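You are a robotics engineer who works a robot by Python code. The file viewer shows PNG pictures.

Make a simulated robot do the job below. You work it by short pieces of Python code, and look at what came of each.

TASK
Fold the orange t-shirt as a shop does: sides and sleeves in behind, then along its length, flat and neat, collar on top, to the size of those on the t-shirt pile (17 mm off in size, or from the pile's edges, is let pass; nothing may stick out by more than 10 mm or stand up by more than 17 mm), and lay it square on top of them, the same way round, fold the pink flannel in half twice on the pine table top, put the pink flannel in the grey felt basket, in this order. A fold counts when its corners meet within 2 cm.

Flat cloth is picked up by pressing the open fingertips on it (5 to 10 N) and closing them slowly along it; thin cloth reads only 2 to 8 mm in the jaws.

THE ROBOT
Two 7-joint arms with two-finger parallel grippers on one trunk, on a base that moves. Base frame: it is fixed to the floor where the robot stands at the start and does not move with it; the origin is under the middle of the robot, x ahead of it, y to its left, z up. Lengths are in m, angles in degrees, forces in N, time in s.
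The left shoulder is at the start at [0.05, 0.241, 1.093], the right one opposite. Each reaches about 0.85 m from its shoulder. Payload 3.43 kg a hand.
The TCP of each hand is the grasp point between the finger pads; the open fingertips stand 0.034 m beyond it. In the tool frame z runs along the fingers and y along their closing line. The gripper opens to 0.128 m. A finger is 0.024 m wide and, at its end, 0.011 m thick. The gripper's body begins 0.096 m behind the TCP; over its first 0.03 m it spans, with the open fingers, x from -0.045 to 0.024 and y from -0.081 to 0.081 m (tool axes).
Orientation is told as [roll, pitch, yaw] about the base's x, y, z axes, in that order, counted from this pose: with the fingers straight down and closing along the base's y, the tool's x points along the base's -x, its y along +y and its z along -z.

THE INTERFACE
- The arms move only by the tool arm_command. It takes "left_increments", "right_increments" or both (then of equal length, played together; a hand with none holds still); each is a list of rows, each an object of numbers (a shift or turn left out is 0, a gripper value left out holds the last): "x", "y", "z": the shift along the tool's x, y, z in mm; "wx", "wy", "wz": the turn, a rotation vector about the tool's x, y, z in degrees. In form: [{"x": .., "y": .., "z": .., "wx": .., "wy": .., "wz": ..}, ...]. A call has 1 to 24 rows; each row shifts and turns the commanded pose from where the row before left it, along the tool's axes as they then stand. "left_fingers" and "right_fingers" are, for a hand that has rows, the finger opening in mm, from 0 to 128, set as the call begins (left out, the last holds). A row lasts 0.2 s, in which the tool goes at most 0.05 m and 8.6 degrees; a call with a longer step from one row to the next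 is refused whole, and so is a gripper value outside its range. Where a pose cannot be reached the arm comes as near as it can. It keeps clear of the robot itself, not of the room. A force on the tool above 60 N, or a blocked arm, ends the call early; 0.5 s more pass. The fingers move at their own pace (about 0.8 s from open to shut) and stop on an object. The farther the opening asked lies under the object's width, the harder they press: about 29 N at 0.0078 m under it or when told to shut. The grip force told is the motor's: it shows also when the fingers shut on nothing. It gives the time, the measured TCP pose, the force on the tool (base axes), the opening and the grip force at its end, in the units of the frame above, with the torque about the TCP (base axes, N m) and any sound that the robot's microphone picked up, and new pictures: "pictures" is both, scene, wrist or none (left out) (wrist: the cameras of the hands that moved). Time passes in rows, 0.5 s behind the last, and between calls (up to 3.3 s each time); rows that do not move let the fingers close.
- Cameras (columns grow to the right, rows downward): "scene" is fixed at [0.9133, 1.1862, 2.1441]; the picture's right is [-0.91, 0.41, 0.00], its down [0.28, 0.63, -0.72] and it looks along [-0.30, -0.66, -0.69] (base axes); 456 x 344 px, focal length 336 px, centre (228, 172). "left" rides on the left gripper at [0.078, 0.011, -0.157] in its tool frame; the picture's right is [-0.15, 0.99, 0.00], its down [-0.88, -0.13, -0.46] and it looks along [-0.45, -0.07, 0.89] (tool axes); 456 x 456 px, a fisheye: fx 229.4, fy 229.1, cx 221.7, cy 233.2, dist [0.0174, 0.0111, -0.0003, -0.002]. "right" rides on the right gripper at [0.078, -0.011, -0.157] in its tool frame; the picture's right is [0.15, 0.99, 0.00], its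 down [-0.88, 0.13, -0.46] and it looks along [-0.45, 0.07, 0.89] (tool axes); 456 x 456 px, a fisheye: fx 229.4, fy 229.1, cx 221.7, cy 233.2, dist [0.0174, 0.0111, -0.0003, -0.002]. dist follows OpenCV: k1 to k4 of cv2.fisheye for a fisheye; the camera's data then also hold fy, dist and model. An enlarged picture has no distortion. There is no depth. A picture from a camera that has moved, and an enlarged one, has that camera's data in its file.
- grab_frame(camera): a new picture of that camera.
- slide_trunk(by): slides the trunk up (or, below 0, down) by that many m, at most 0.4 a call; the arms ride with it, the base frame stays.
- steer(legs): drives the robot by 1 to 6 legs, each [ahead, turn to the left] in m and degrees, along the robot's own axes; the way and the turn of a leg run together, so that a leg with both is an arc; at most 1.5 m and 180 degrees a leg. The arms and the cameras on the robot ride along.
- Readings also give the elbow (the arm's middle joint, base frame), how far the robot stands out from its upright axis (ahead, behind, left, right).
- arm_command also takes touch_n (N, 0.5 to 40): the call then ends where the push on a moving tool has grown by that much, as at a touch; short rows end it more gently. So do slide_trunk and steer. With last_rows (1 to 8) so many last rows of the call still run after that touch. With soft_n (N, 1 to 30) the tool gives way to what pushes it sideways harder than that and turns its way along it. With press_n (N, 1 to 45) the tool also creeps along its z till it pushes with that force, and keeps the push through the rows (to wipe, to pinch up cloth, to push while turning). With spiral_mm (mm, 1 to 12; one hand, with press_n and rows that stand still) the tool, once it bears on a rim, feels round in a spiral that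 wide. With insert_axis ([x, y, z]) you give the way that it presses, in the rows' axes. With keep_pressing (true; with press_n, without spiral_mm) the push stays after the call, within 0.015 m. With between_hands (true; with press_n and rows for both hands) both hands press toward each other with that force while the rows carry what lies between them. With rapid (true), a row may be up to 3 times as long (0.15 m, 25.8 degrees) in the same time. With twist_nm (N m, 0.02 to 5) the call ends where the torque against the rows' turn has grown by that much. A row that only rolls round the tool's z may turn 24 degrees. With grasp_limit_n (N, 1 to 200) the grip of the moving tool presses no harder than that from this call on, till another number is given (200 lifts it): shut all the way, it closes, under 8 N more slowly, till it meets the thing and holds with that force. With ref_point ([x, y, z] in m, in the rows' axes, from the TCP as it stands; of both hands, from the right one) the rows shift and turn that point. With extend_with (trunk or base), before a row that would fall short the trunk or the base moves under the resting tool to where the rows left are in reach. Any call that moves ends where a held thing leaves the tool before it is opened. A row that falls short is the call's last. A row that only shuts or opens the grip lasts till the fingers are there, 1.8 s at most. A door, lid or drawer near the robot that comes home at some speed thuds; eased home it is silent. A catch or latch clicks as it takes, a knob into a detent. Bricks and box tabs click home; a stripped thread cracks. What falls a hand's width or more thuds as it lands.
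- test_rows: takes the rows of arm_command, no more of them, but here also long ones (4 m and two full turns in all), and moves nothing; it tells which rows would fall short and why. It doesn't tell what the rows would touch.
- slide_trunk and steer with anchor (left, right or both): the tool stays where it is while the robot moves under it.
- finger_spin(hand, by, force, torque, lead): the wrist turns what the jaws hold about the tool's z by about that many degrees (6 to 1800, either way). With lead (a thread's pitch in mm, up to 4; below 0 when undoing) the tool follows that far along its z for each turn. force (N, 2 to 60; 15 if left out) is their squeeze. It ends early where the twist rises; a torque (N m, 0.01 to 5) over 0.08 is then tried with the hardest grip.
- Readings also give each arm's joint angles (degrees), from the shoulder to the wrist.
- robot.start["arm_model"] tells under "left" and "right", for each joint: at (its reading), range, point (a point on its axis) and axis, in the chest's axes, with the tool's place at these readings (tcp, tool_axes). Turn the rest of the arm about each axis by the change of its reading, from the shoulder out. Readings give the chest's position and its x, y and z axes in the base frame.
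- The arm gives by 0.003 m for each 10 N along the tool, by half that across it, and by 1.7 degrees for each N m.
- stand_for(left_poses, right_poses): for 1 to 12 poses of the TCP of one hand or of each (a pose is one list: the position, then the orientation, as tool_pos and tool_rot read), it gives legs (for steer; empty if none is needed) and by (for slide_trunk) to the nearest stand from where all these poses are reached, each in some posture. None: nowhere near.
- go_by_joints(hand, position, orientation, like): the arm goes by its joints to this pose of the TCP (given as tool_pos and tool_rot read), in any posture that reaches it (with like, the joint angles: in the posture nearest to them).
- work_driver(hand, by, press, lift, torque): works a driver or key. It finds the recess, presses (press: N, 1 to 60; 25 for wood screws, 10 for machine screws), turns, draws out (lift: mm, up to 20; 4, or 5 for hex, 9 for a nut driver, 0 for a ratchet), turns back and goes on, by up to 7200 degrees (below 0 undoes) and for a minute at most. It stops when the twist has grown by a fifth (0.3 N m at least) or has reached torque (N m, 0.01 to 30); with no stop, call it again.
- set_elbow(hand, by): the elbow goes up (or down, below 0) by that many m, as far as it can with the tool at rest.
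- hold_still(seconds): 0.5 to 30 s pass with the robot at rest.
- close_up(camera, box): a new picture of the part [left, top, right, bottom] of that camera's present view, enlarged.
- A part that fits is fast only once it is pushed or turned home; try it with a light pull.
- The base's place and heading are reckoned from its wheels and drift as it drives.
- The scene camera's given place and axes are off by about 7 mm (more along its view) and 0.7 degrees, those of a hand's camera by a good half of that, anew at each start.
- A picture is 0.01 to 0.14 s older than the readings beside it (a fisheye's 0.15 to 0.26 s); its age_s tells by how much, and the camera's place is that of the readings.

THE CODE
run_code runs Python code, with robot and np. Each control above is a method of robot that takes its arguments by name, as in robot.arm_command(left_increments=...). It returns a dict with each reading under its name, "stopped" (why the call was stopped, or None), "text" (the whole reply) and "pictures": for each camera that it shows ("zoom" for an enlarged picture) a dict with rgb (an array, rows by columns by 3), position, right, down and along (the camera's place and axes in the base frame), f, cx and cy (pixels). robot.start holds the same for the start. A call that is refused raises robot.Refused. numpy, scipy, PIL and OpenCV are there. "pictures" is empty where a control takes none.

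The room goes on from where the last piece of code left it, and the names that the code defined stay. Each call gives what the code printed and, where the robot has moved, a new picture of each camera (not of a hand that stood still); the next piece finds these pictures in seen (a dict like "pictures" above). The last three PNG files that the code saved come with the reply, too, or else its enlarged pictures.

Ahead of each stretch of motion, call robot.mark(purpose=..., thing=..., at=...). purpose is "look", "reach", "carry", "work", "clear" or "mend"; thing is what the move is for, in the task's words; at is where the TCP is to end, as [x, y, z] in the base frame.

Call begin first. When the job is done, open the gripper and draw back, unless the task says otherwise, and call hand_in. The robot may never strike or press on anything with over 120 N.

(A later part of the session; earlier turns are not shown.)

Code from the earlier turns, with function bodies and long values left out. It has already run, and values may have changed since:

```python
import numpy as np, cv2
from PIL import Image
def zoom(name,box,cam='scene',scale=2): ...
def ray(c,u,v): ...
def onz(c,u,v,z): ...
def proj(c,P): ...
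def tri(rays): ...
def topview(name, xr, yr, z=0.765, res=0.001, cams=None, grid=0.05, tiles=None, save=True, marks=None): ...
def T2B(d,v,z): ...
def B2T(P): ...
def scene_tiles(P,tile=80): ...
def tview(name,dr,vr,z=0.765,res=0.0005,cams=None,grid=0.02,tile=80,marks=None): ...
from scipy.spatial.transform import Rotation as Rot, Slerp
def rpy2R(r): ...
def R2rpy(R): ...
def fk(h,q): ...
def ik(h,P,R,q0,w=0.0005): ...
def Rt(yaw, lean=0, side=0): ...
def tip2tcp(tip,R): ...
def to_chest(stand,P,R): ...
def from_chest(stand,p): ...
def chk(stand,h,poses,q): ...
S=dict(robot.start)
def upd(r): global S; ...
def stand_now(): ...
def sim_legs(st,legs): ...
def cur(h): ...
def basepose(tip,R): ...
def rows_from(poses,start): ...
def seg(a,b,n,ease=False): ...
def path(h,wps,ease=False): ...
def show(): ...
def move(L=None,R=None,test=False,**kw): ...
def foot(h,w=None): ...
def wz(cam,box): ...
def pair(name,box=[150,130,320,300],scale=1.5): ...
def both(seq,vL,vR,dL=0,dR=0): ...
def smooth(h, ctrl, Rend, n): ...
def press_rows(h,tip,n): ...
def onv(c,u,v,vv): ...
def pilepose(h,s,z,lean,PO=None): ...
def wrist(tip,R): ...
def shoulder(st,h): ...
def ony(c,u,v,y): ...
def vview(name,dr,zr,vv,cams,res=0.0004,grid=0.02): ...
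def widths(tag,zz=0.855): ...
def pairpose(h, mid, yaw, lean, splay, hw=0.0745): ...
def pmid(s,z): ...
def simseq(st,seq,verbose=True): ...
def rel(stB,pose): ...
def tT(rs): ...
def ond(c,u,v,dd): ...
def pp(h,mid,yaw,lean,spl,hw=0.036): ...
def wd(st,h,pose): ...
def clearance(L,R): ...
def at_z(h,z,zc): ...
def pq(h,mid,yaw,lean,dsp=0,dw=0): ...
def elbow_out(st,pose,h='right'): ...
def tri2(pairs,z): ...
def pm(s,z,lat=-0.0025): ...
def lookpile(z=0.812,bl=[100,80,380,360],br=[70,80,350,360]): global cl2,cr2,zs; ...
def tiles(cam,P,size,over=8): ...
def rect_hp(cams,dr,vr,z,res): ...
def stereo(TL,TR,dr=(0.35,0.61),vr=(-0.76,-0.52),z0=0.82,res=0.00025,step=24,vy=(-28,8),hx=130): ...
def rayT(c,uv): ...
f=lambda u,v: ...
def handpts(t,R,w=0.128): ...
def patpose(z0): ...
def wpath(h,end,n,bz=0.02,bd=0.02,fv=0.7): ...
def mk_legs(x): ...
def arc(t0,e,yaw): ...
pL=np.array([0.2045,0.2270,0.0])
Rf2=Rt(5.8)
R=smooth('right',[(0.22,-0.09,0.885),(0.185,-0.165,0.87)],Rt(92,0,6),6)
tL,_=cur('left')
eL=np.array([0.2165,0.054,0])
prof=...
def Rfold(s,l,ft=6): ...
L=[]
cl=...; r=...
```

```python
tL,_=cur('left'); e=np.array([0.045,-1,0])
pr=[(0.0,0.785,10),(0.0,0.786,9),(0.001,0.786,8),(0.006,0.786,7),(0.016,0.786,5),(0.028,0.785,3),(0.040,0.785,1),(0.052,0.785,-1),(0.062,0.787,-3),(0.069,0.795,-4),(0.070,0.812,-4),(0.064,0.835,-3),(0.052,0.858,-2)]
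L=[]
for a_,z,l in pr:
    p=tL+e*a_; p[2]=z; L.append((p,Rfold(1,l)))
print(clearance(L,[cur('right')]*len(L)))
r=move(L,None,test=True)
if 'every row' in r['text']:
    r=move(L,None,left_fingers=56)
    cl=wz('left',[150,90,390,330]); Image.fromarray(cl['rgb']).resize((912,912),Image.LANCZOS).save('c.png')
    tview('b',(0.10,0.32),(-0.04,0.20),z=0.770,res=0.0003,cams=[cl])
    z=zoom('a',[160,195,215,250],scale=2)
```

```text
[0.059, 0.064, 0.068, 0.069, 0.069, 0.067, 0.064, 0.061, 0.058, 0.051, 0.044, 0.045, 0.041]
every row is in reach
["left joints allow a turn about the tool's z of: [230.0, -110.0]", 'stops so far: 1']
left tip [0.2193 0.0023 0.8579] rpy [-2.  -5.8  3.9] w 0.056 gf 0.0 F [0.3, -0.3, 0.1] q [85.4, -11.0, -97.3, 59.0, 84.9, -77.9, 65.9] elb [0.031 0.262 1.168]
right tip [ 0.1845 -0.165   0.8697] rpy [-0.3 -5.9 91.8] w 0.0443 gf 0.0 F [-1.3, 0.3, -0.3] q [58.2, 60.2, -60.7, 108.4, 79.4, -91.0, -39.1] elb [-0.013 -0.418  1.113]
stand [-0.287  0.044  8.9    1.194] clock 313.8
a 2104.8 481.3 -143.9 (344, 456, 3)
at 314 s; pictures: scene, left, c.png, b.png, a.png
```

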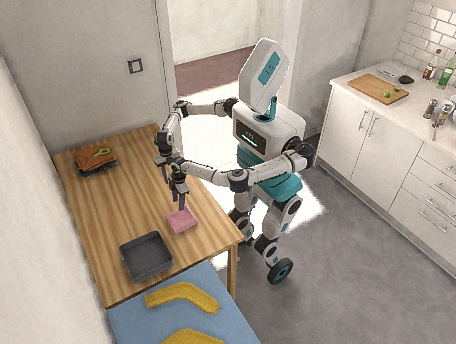

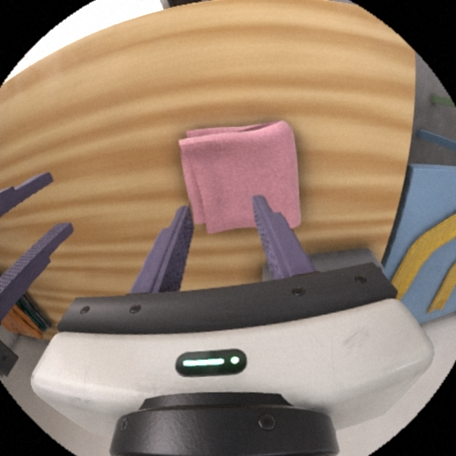

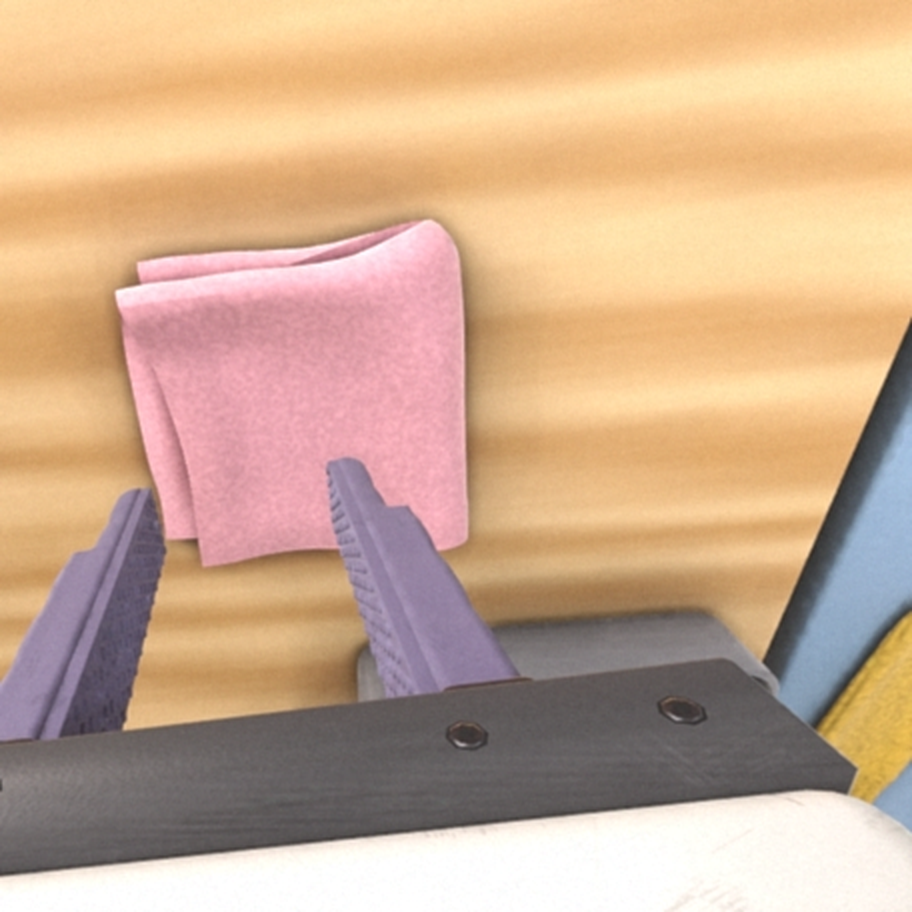

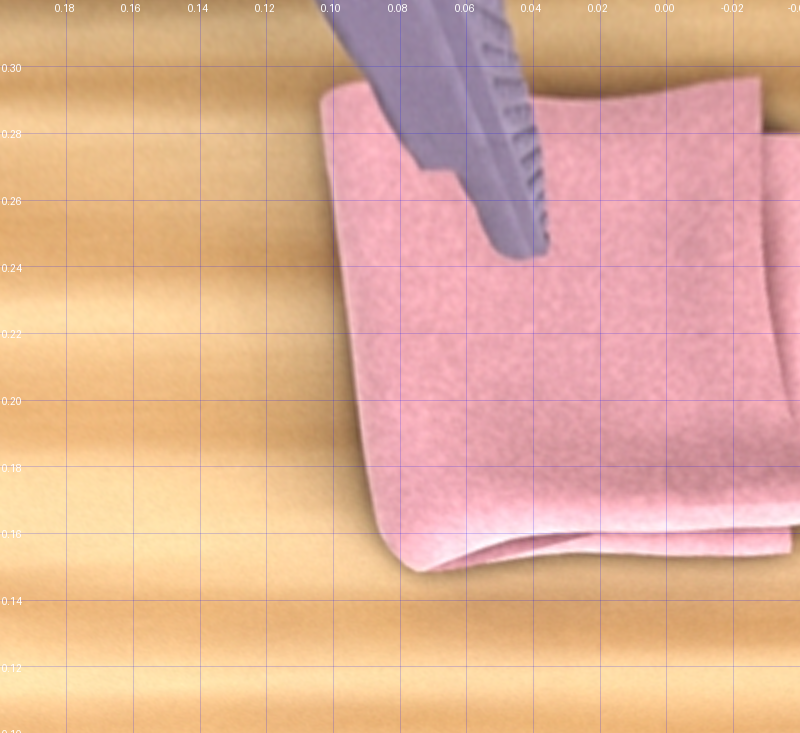

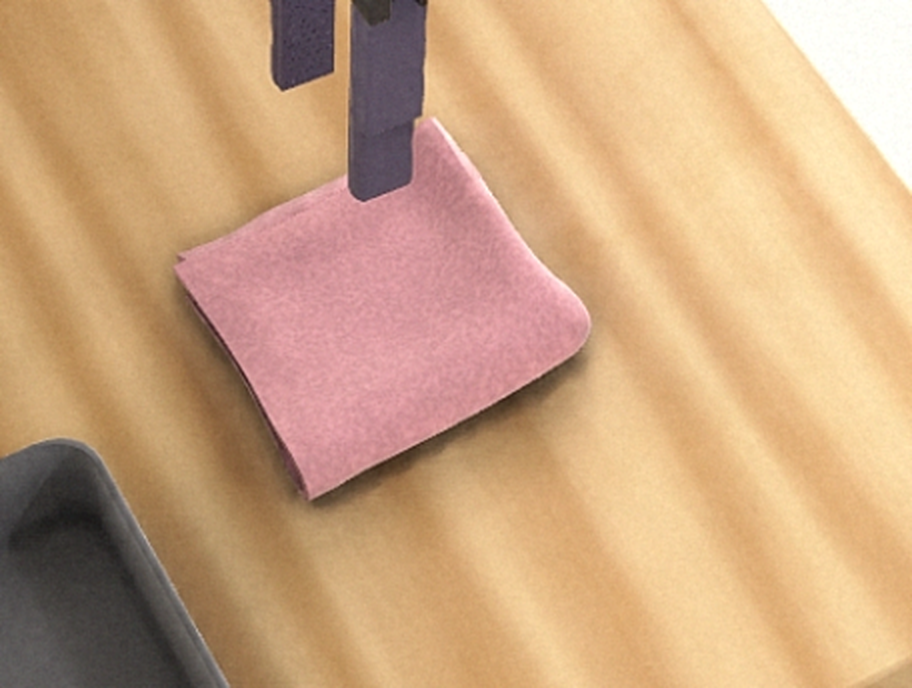

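```python
def zat(cam,P,half):
    c0=dict(robot.grab_frame(camera=cam)['pictures'][cam]); uv=proj(c0,np.array([T2B(*P)]))[0]
    hh=half if cam!='scene' else half*344/456
    return wz(cam,[int(uv[0]-half),int(uv[1]-hh),int(uv[0]+half),int(uv[1]+hh)])
cl=zat('left',(0.265,-0.025,0.77),38); cr=zat('right',(0.265,-0.025,0.77),38); cs=zat('scene',(0.27,-0.03,0.77),14)
for n,c in(('a',cl),('b',cr),('c',cs)):
    im=Image.fromarray(c['rgb']); im.resize((im.width*2,im.height*2),Image.LANCZOS).save(n+'.png')
print(B2T(np.array(cl['position'])),B2T(np.array(cr['position'])))
```

```text
[0.12156249 0.01116833 1.03949114] [ 0.20366151 -0.26184093  1.05212969]
at 314 s; pictures: a.png, b.png, c.png
```

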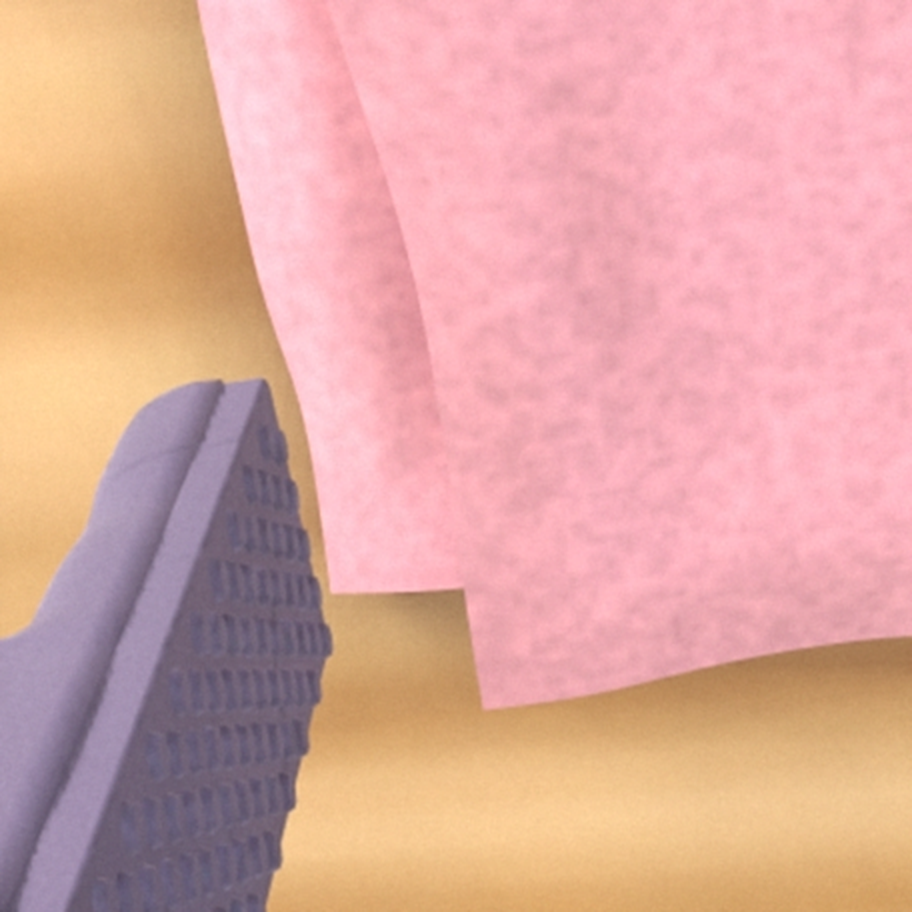

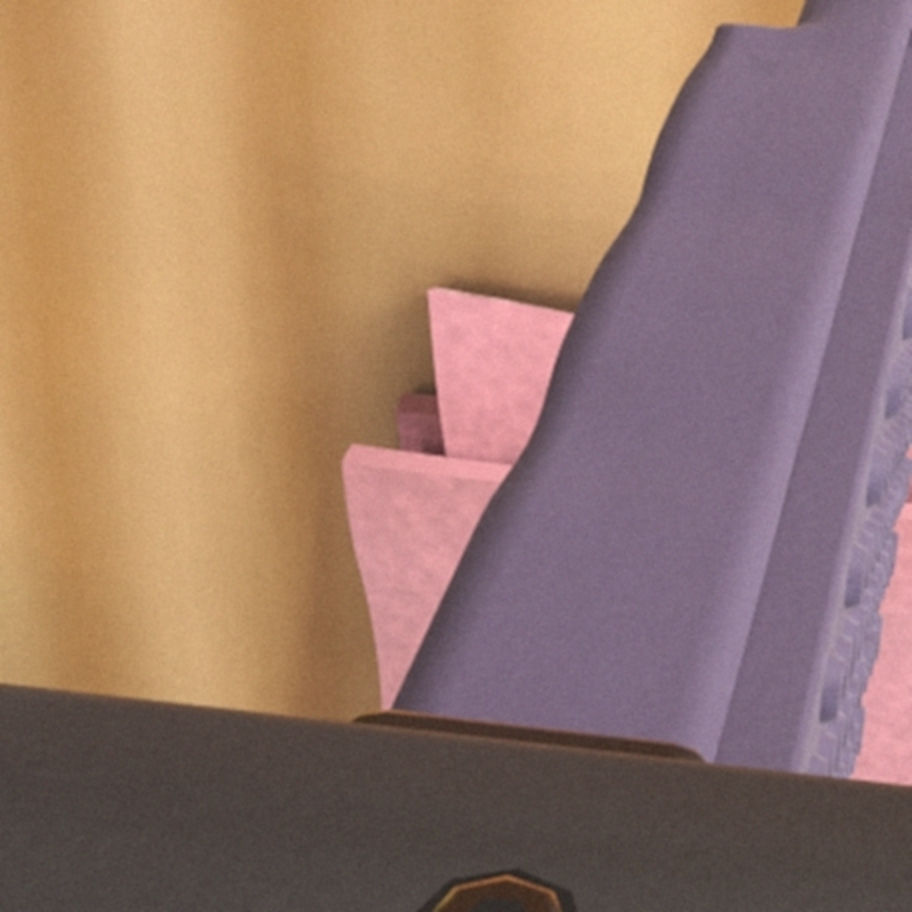

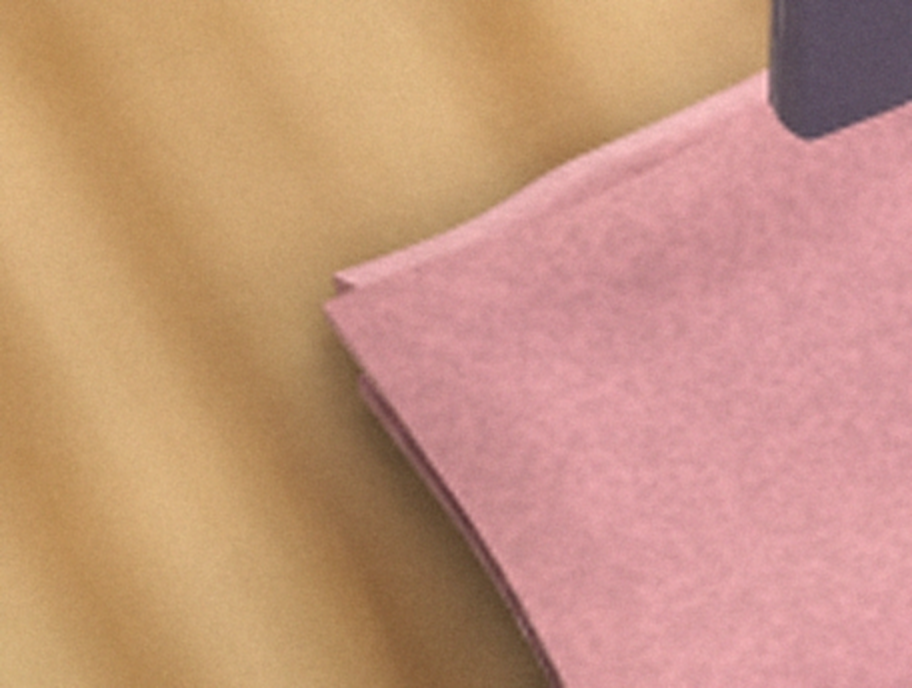

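```python
def tri3(obs):
    A=np.zeros((3,3)); b=np.zeros(3)
    for c,uv in obs:
        o,u=rayT(c,(uv[0]/2,uv[1]/2)); M=np.eye(3)-np.outer(u,u); A+=M; b+=M@o
    P=np.linalg.solve(A,b); return P
def onzT(c,uv,z):
    o,u=rayT(c,(uv[0]/2,uv[1]/2)); return o+u*(z-o[2])/u[2]
c3=tri3([(cl,(331,593)),(cr,(429,294))]); c4=tri3([(cl,(484,709)),(cr,(343,466))])
print('layer3',c3,'layer4',c4)
for z in(0.760,0.763): print('layer1',onzT(cr,(398,410),z))
for nm,uv,zs_ in[('L3',(333,276),(0.764,0.768,0.772)),('L4',(322,306),(0.772,0.776,0.78)),('L1/2',(361,377),(0.763,0.766))]:
    print(nm,[np.round(onzT(cs,uv,z),4) for z in zs_])
for nm,uv in[('L3',(429,294)),('L4',(343,466))]: print(nm,[np.round(onzT(cr,uv,z),4) for z in(0.764,0.768,0.772,0.776,0.78)])
for nm,uv in[('L3',(331,593)),('L4',(484,709))]: print(nm,[np.round(onzT(cl,uv,z),4) for z in(0.764,0.768,0.772,0.776,0.78)])
```

```text
layer3 [ 0.28208333 -0.04578535  0.76352776] layer4 [ 0.28900798 -0.02665089  0.78087744]
layer1 [ 0.28696592 -0.02122632  0.76      ]
layer1 [ 0.28611043 -0.02369729  0.763     ]
L3 [array([ 0.2804, -0.0625,  0.764 ]), array([ 0.2812, -0.0593,  0.768 ]), array([ 0.2821, -0.056 ,  0.772 ])]
L4 [array([ 0.2861, -0.0511,  0.772 ]), array([ 0.287 , -0.0479,  0.776 ]), array([ 0.2878, -0.0446,  0.78  ])]
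L1/2 [array([ 0.2847, -0.0416,  0.763 ]), array([ 0.2853, -0.0392,  0.766 ])]
L3 [array([ 0.2815, -0.0464,  0.764 ]), array([ 0.2804, -0.0494,  0.768 ]), array([ 0.2793, -0.0524,  0.772 ]), array([ 0.2782, -0.0554,  0.776 ]), array([ 0.2772, -0.0584,  0.78  ])]
L4 [array([ 0.294 , -0.0123,  0.764 ]), array([ 0.2927, -0.0157,  0.768 ]), array([ 0.2915, -0.0192,  0.772 ]), array([ 0.2902, -0.0227,  0.776 ]), array([ 0.2889, -0.0261,  0.78  ])]
L3 [array([ 0.2823, -0.0456,  0.764 ]), array([ 0.28  , -0.0448,  0.768 ]), array([ 0.2777, -0.0439,  0.772 ]), array([ 0.2753, -0.0431,  0.776 ]), array([ 0.273 , -0.0423,  0.78  ])]
L4 [array([ 0.3004, -0.029 ,  0.764 ]), array([ 0.2978, -0.0285,  0.768 ]), array([ 0.2952, -0.0279,  0.772 ]), array([ 0.2926, -0.0273,  0.776 ]), array([ 0.29  , -0.0267,  0.78  ])]
at 314 s; pictures: none, as the robot has not moved
```

```python
pR=np.array([0.262,-0.047,0.0]); Rm_=Rt(91)
L=smooth('left',[(0.20,0.10,0.875),(0.155,0.17,0.87)],Rt(4,0,0),8)
R=smooth('right',[(0.215,-0.15,0.87),pR+[0,-0.01,0.85],pR+[0,0,0.80]],Rm_,8)
print(clearance(L,R)); r=move(L,R,test=True)
if 'every row' in r['text'] and min(clearance(L,R))>0.03:
    robot.mark(purpose='mend',thing='pink flannel',at=basepose(pR+[0,0,0.763],Rm_)[0])
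    r=move(L,R,right_fingers=28)
    cr=wz('right',[140,110,380,350]); Image.fromarray(cr['rgb']).resize((912,912),Image.LANCZOS).save('c.png')
    tview('b',(0.12,0.32),(-0.08,0.12),z=0.764,res=0.00025,cams=[cr],marks=foot('right'))
    z=zoom('a',[160,195,205,240],scale=2)
```

```text
[0.048, 0.054, 0.058, 0.057, 0.055, 0.056, 0.065, 0.075]
every row is in reach
["left joints allow a turn about the tool's z of: [230.0, -100.0]", "right joints allow a turn about the tool's z of: [260.0, -130.0]", 'stops so far: 1']
left tip [0.155  0.1704 0.8701] rpy [-0.1  0.2  3.8] w 0.056 gf 0.0 F [-0.4, -0.6, 1.1] q [88.0, 20.3, -97.4, 92.0, 88.0, -81.9, 66.8] elb [0.003 0.426 1.183]
right tip [ 0.2611 -0.0471  0.7993] rpy [ 0.2 -0.2 91.4] w 0.0283 gf 0.0 F [-1.0, -1.0, 0.6] q [62.5, 29.2, -69.4, 78.0, 65.8, -90.9, -38.1] elb [ 0.068 -0.278  1.073]
stand [-0.287  0.044  8.9    1.196] clock 315.8
a 2572.5 575.8 -175.8 (344, 456, 3)
at 316 s; pictures: scene, right, left, c.png, b.png, a.png
```

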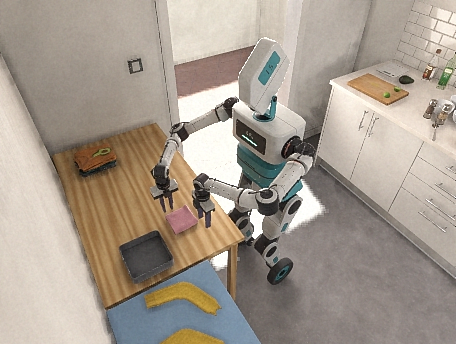

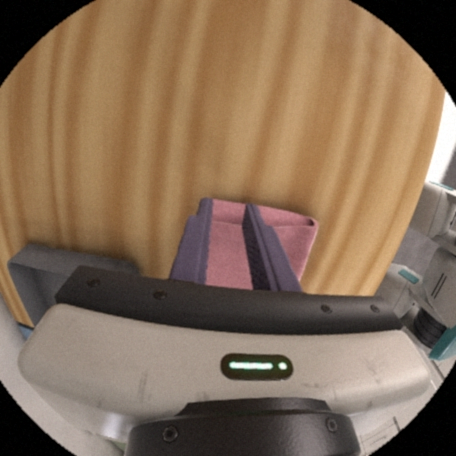

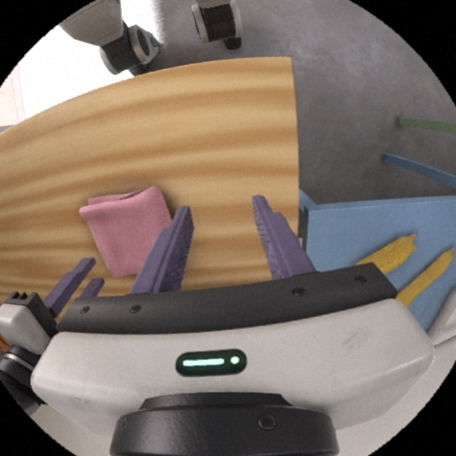

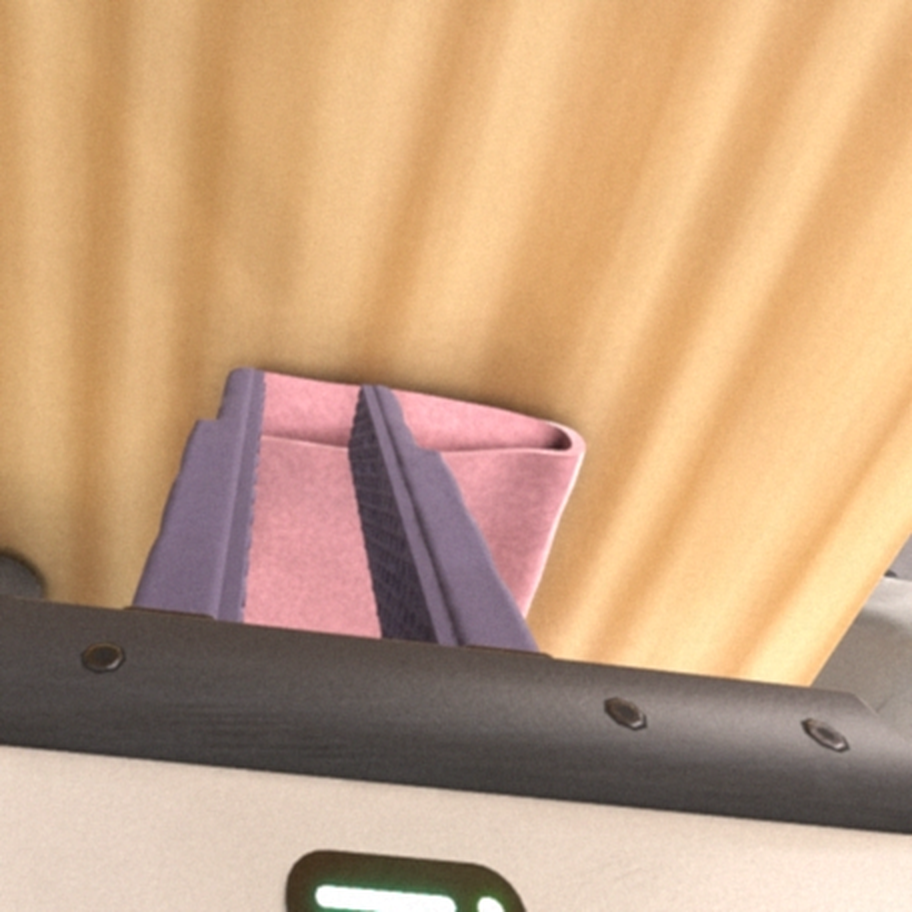

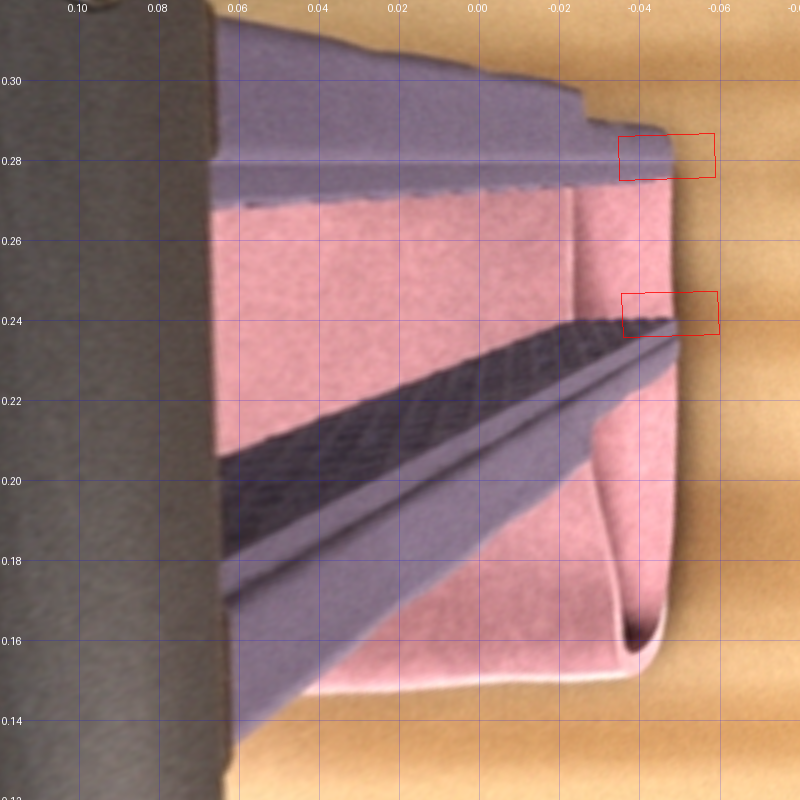

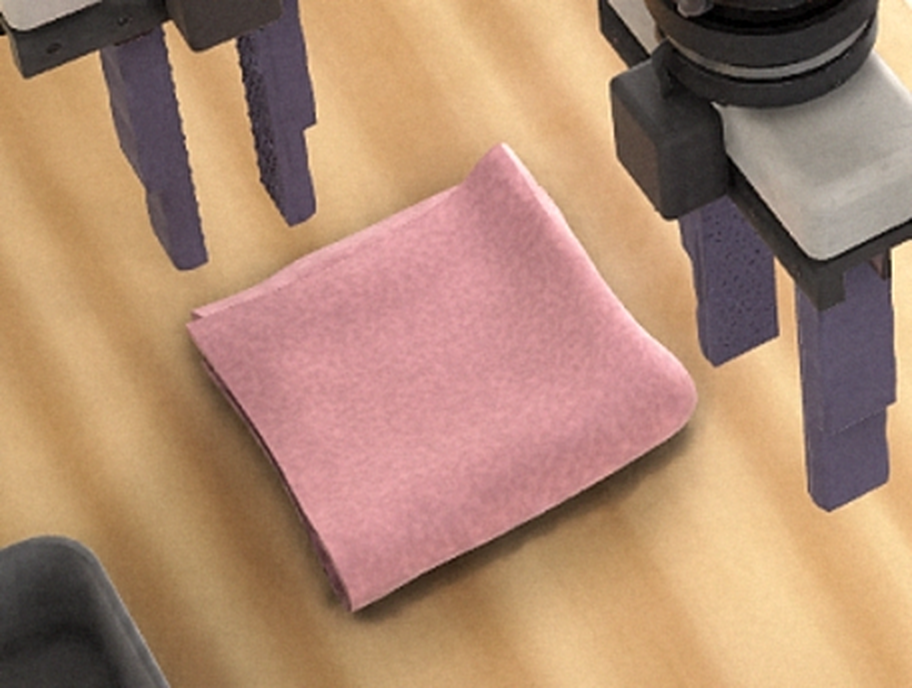

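```python
pR=np.array([0.261,-0.048,0.0])
r=move(None,path('right',[(pR+[0,0,0.770],Rm_,3)],True))
r=upd(robot.arm_command(right_increments=press_rows('right',pR+[0,0,0.764],8),press_n=7)); show(); print(r['stopped'])
if S['right_contact_force'][2]>4.5:
    r=upd(robot.arm_command(right_increments=[dict(x=0)]*6,press_n=7,right_fingers=0,grasp_limit_n=7.5)); show()
cr=wz('right',[170,130,370,330]); Image.fromarray(cr['rgb']).resize((912,912),Image.LANCZOS).save('c.png')
cl=zat('left',(0.23,0.02,0.77),70); Image.fromarray(cl['rgb']).resize((912,912),Image.LANCZOS).save('b.png')
z=zoom('a',[160,195,205,240],scale=2)
```

```text
["right joints allow a turn about the tool's z of: [260.0, -130.0]", 'stops so far: 1']
left tip [0.1551 0.1705 0.8698] rpy [0.  0.2 3.8] w 0.056 gf 0.0 F [-0.5, -0.6, 1.1] q [88.0, 20.2, -97.4, 91.9, 88.1, -82.0, 66.8] elb [0.003 0.426 1.183]
right tip [ 0.261  -0.047   0.7709] rpy [-0.2  0.  90.9] w 0.0283 gf 0.1 F [0.8, 0.0, 0.6] q [60.2, 28.3, -70.3, 76.0, 63.6, -87.7, -38.2] elb [ 0.064 -0.274  1.061]
stand [-0.287  0.044  8.9    1.196] clock 316.8
left tip [0.1546 0.1704 0.8702] rpy [-0.1  0.2  3.8] w 0.056 gf 0.0 F [-0.5, -0.4, 0.4] q [88.0, 20.2, -97.4, 91.9, 88.1, -82.0, 66.8] elb [0.003 0.426 1.183]
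right tip [ 0.2609 -0.0481  0.7629] rpy [-0.2  0.  90.9] w 0.0283 gf 0.1 F [-1.8, -2.6, 7.4] q [59.5, 28.0, -70.4, 75.0, 63.2, -86.7, -38.8] elb [ 0.062 -0.273  1.058]
stand [-0.287  0.044  8.9    1.196] clock 318.6
None
left tip [0.1547 0.1705 0.8701] rpy [-0.1  0.2  3.8] w 0.056 gf 0.1 F [-0.6, -0.3, 0.4] q [88.0, 20.2, -97.4, 91.9, 88.1, -82.0, 66.8] elb [0.003 0.426 1.183]
right tip [ 0.2611 -0.0478  0.7631] rpy [-0.1 -0.3 91. ] w 0.0 gf 2.0 F [-1.3, 0.3, 7.0] q [59.4, 28.1, -70.3, 74.9, 63.4, -86.7, -39.2] elb [ 0.062 -0.273  1.058]
stand [-0.287  0.044  8.9    1.196] clock 324.8
a 2572.5 575.8 -175.8 (344, 456, 3)
at 325 s; pictures: scene, right, c.png, b.png, a.png
```

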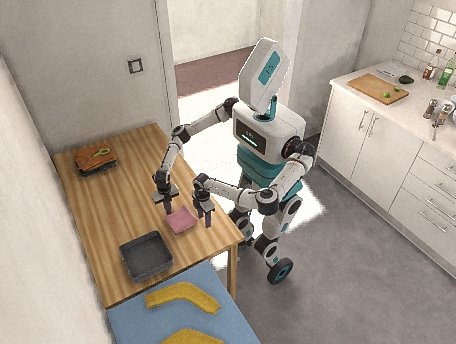

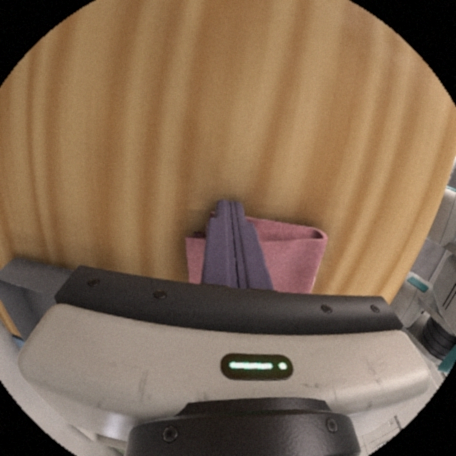

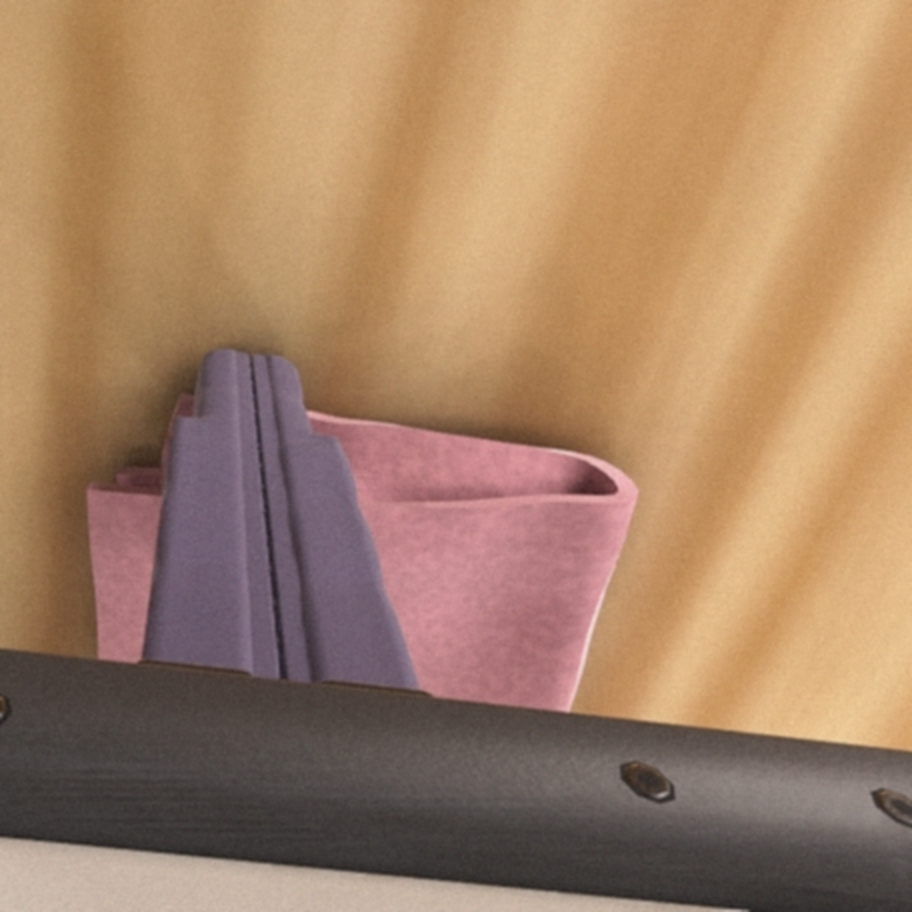

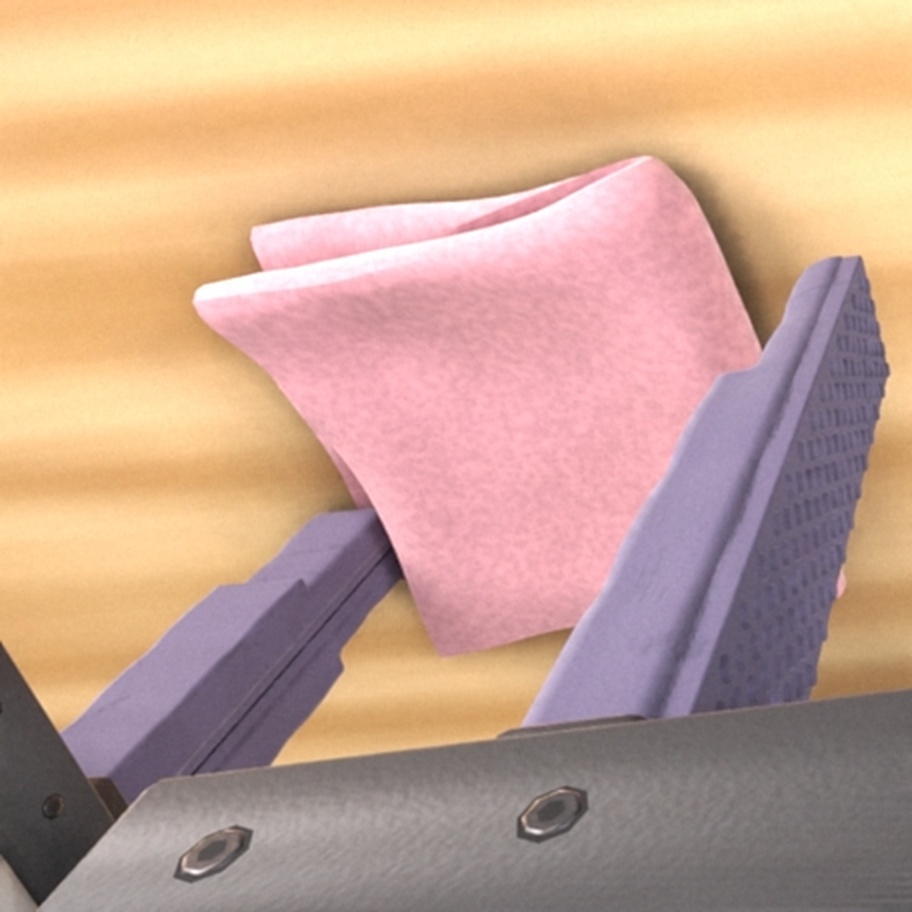

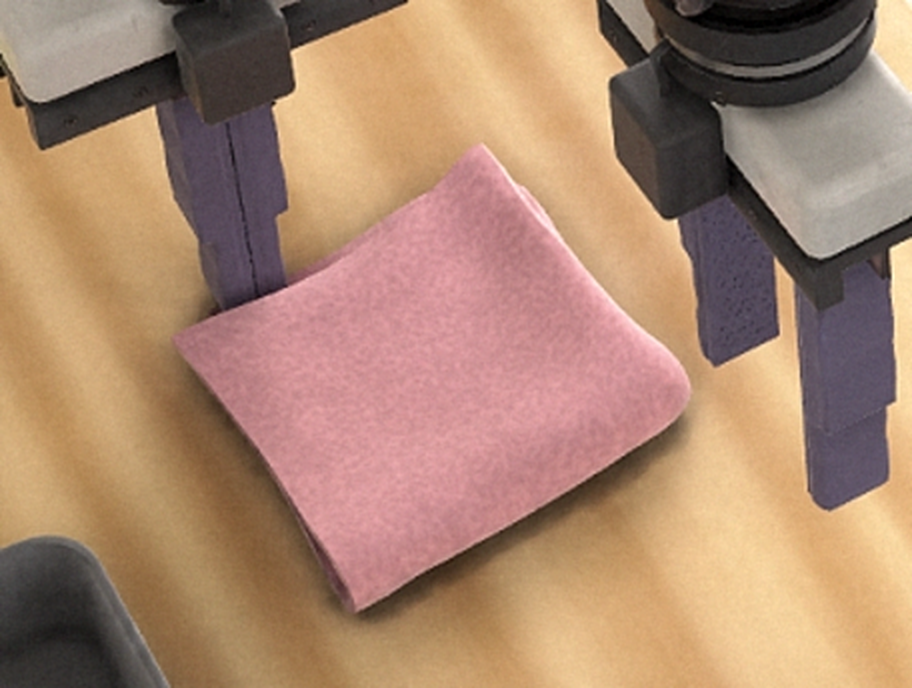

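```python
tR,_=cur('right'); hv=np.array([0.182,-0.030,0.815])
R=[(tR+[0,-0.001,0.008],Rm_),(tR+[0,-0.004,0.022],Rm_)]+seg((tR+[0,-0.004,0.022],Rm_),(tR+[-0.012,-0.004,0.045],Rm_),2)+seg((tR+[-0.012,-0.004,0.045],Rm_),(hv,Rt(93)),4,True)
print(clearance([cur('left')]*len(R),R))
r=move(None,R[:2]); 
robot.mark(purpose='mend',thing='pink flannel',at=basepose(np.array([0.182,-0.027,0.773]),Rm_)[0])
r=move(None,R[2:],right_fingers=46)
cr=wz('right',[120,120,340,340]); Image.fromarray(cr['rgb']).resize((912,912),Image.LANCZOS).save('c.png')
tview('b',(0.12,0.32),(-0.08,0.12),z=0.775,res=0.00025,cams=[cr],marks=foot('right'))
cl=zat('left',(0.2,0.0,0.77),60)
tview('a',(0.12,0.32),(-0.08,0.12),z=0.775,res=0.00025,cams=[cl],marks=foot('right'))
```

```text
[0.078, 0.08, 0.078, 0.077, 0.071, 0.064, 0.056, 0.051]
STOPPED stopped in row 2 (right hand): the held thing left the tool; the commanded pose is now the measured one
["right joints allow a turn about the tool's z of: [260.0, -130.0]", 'stops so far: 1', 'stopped in row 2 (right hand): the held thing left the tool; the commanded pose is now the measured one']
left tip [0.1551 0.1705 0.87  ] rpy [-0.1  0.2  3.8] w 0.056 gf 0.2 F [-0.4, -0.4, -0.1] q [88.0, 20.2, -97.4, 91.9, 88.1, -82.0, 66.8] elb [0.003 0.426 1.183]
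right tip [ 0.2607 -0.052   0.7823] rpy [ 0.2  0.1 91. ] w 0.0 gf 0.1 F [-0.7, 0.8, 0.1] q [60.8, 29.1, -69.5, 77.0, 64.3, -89.4, -38.6] elb [ 0.065 -0.278  1.065]
stand [-0.287  0.044  8.9    1.195] clock 325.8
["right joints allow a turn about the tool's z of: [210.0, -150.0]", 'stops so far: 1']
left tip [0.155  0.1705 0.8698] rpy [-0.1  0.3  3.8] w 0.056 gf 0.0 F [-0.9, -0.5, 0.0] q [88.0, 20.2, -97.4, 91.9, 88.1, -82.0, 66.8] elb [0.003 0.426 1.183]
right tip [ 0.1816 -0.0303  0.8148] rpy [-0.3 -0.1 92.9] w 0.0457 gf 0.1 F [-1.3, 0.4, 0.0] q [58.4, 33.6, -68.7, 99.2, 64.5, -96.0, -24.7] elb [ 0.053 -0.302  1.061]
stand [-0.287  0.044  8.9    1.196] clock 327.4
at 327 s; pictures: scene, right, c.png, b.png, a.png
```

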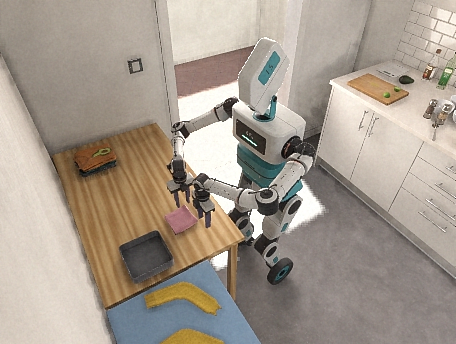

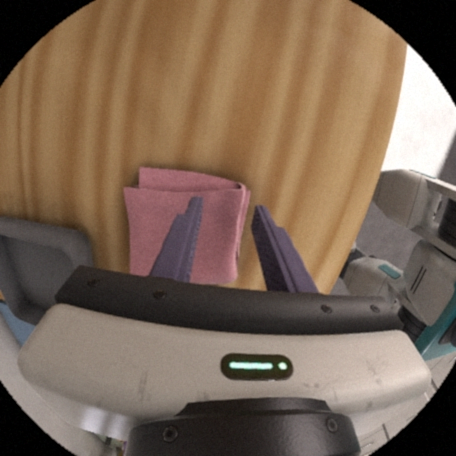

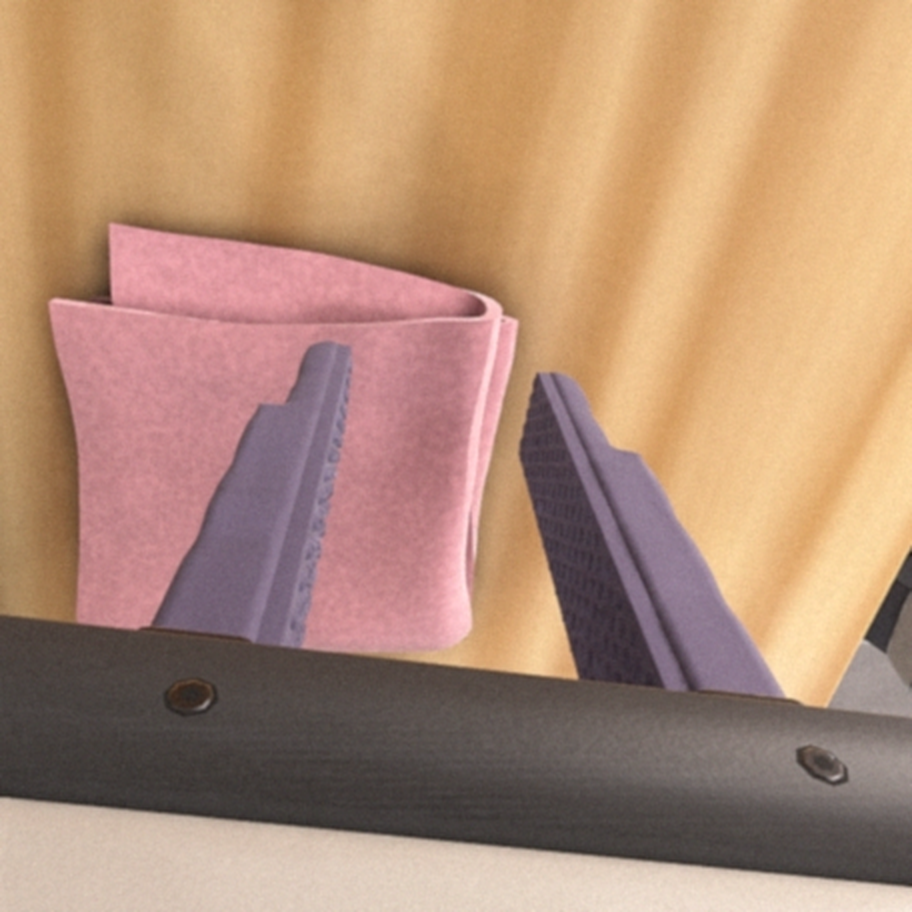

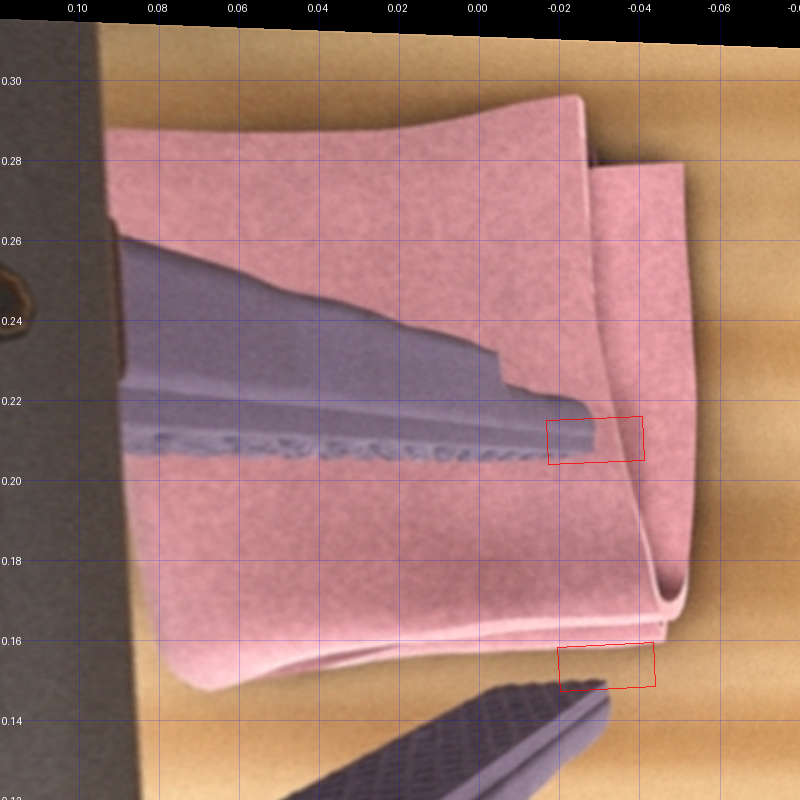

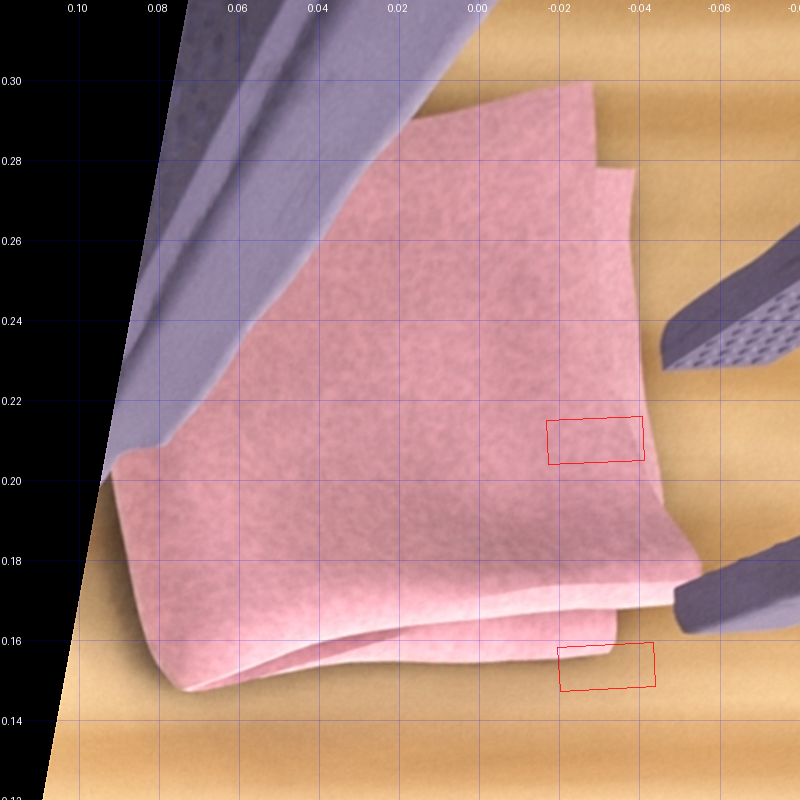

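```python
pR=np.array([0.184,-0.029,0.0]); Rm_=Rt(93)
r=move(None,path('right',[(pR+[0,0,0.781],Rm_,3)],True))
r=upd(robot.arm_command(right_increments=press_rows('right',pR+[0,0,0.7765],7),press_n=4.5)); show(); print(r['stopped'])
cr=wz('right',[150,130,330,310]); Image.fromarray(cr['rgb']).resize((912,912),Image.LANCZOS).save('c.png')
cl=zat('left',(0.19,-0.02,0.77),45); Image.fromarray(cl['rgb']).resize((912,912),Image.LANCZOS).save('b.png')
```

```text
["right joints allow a turn about the tool's z of: [220.0, -150.0]", 'stops so far: 1']
left tip [0.1551 0.1705 0.8699] rpy [0.  0.2 3.8] w 0.056 gf 0.0 F [-0.9, -0.4, 0.0] q [88.0, 20.2, -97.4, 91.9, 88.1, -82.0, 66.8] elb [0.003 0.426 1.183]
right tip [ 0.1842 -0.0284  0.7814] rpy [ 0.1  0.2 92.9] w 0.0457 gf 0.0 F [-0.7, -0.2, 1.0] q [56.1, 32.2, -70.5, 95.2, 61.9, -92.5, -26.4] elb [ 0.049 -0.296  1.049]
stand [-0.287  0.044  8.9    1.196] clock 328.3
left tip [0.1549 0.1705 0.8699] rpy [-0.1  0.2  3.8] w 0.056 gf 0.0 F [-0.8, -0.5, 0.0] q [88.0, 20.2, -97.4, 91.9, 88.1, -82.0, 66.8] elb [0.003 0.426 1.183]
right tip [ 0.1841 -0.0291  0.7728] rpy [-0.1  0.2 92.9] w 0.0457 gf 0.0 F [-0.3, -1.3, 3.7] q [55.3, 32.2, -70.9, 94.7, 61.0, -91.4, -26.7] elb [ 0.047 -0.296  1.046]
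stand [-0.287  0.044  8.9    1.196] clock 330.0
None
at 330 s; pictures: scene, right, c.png, b.png
```

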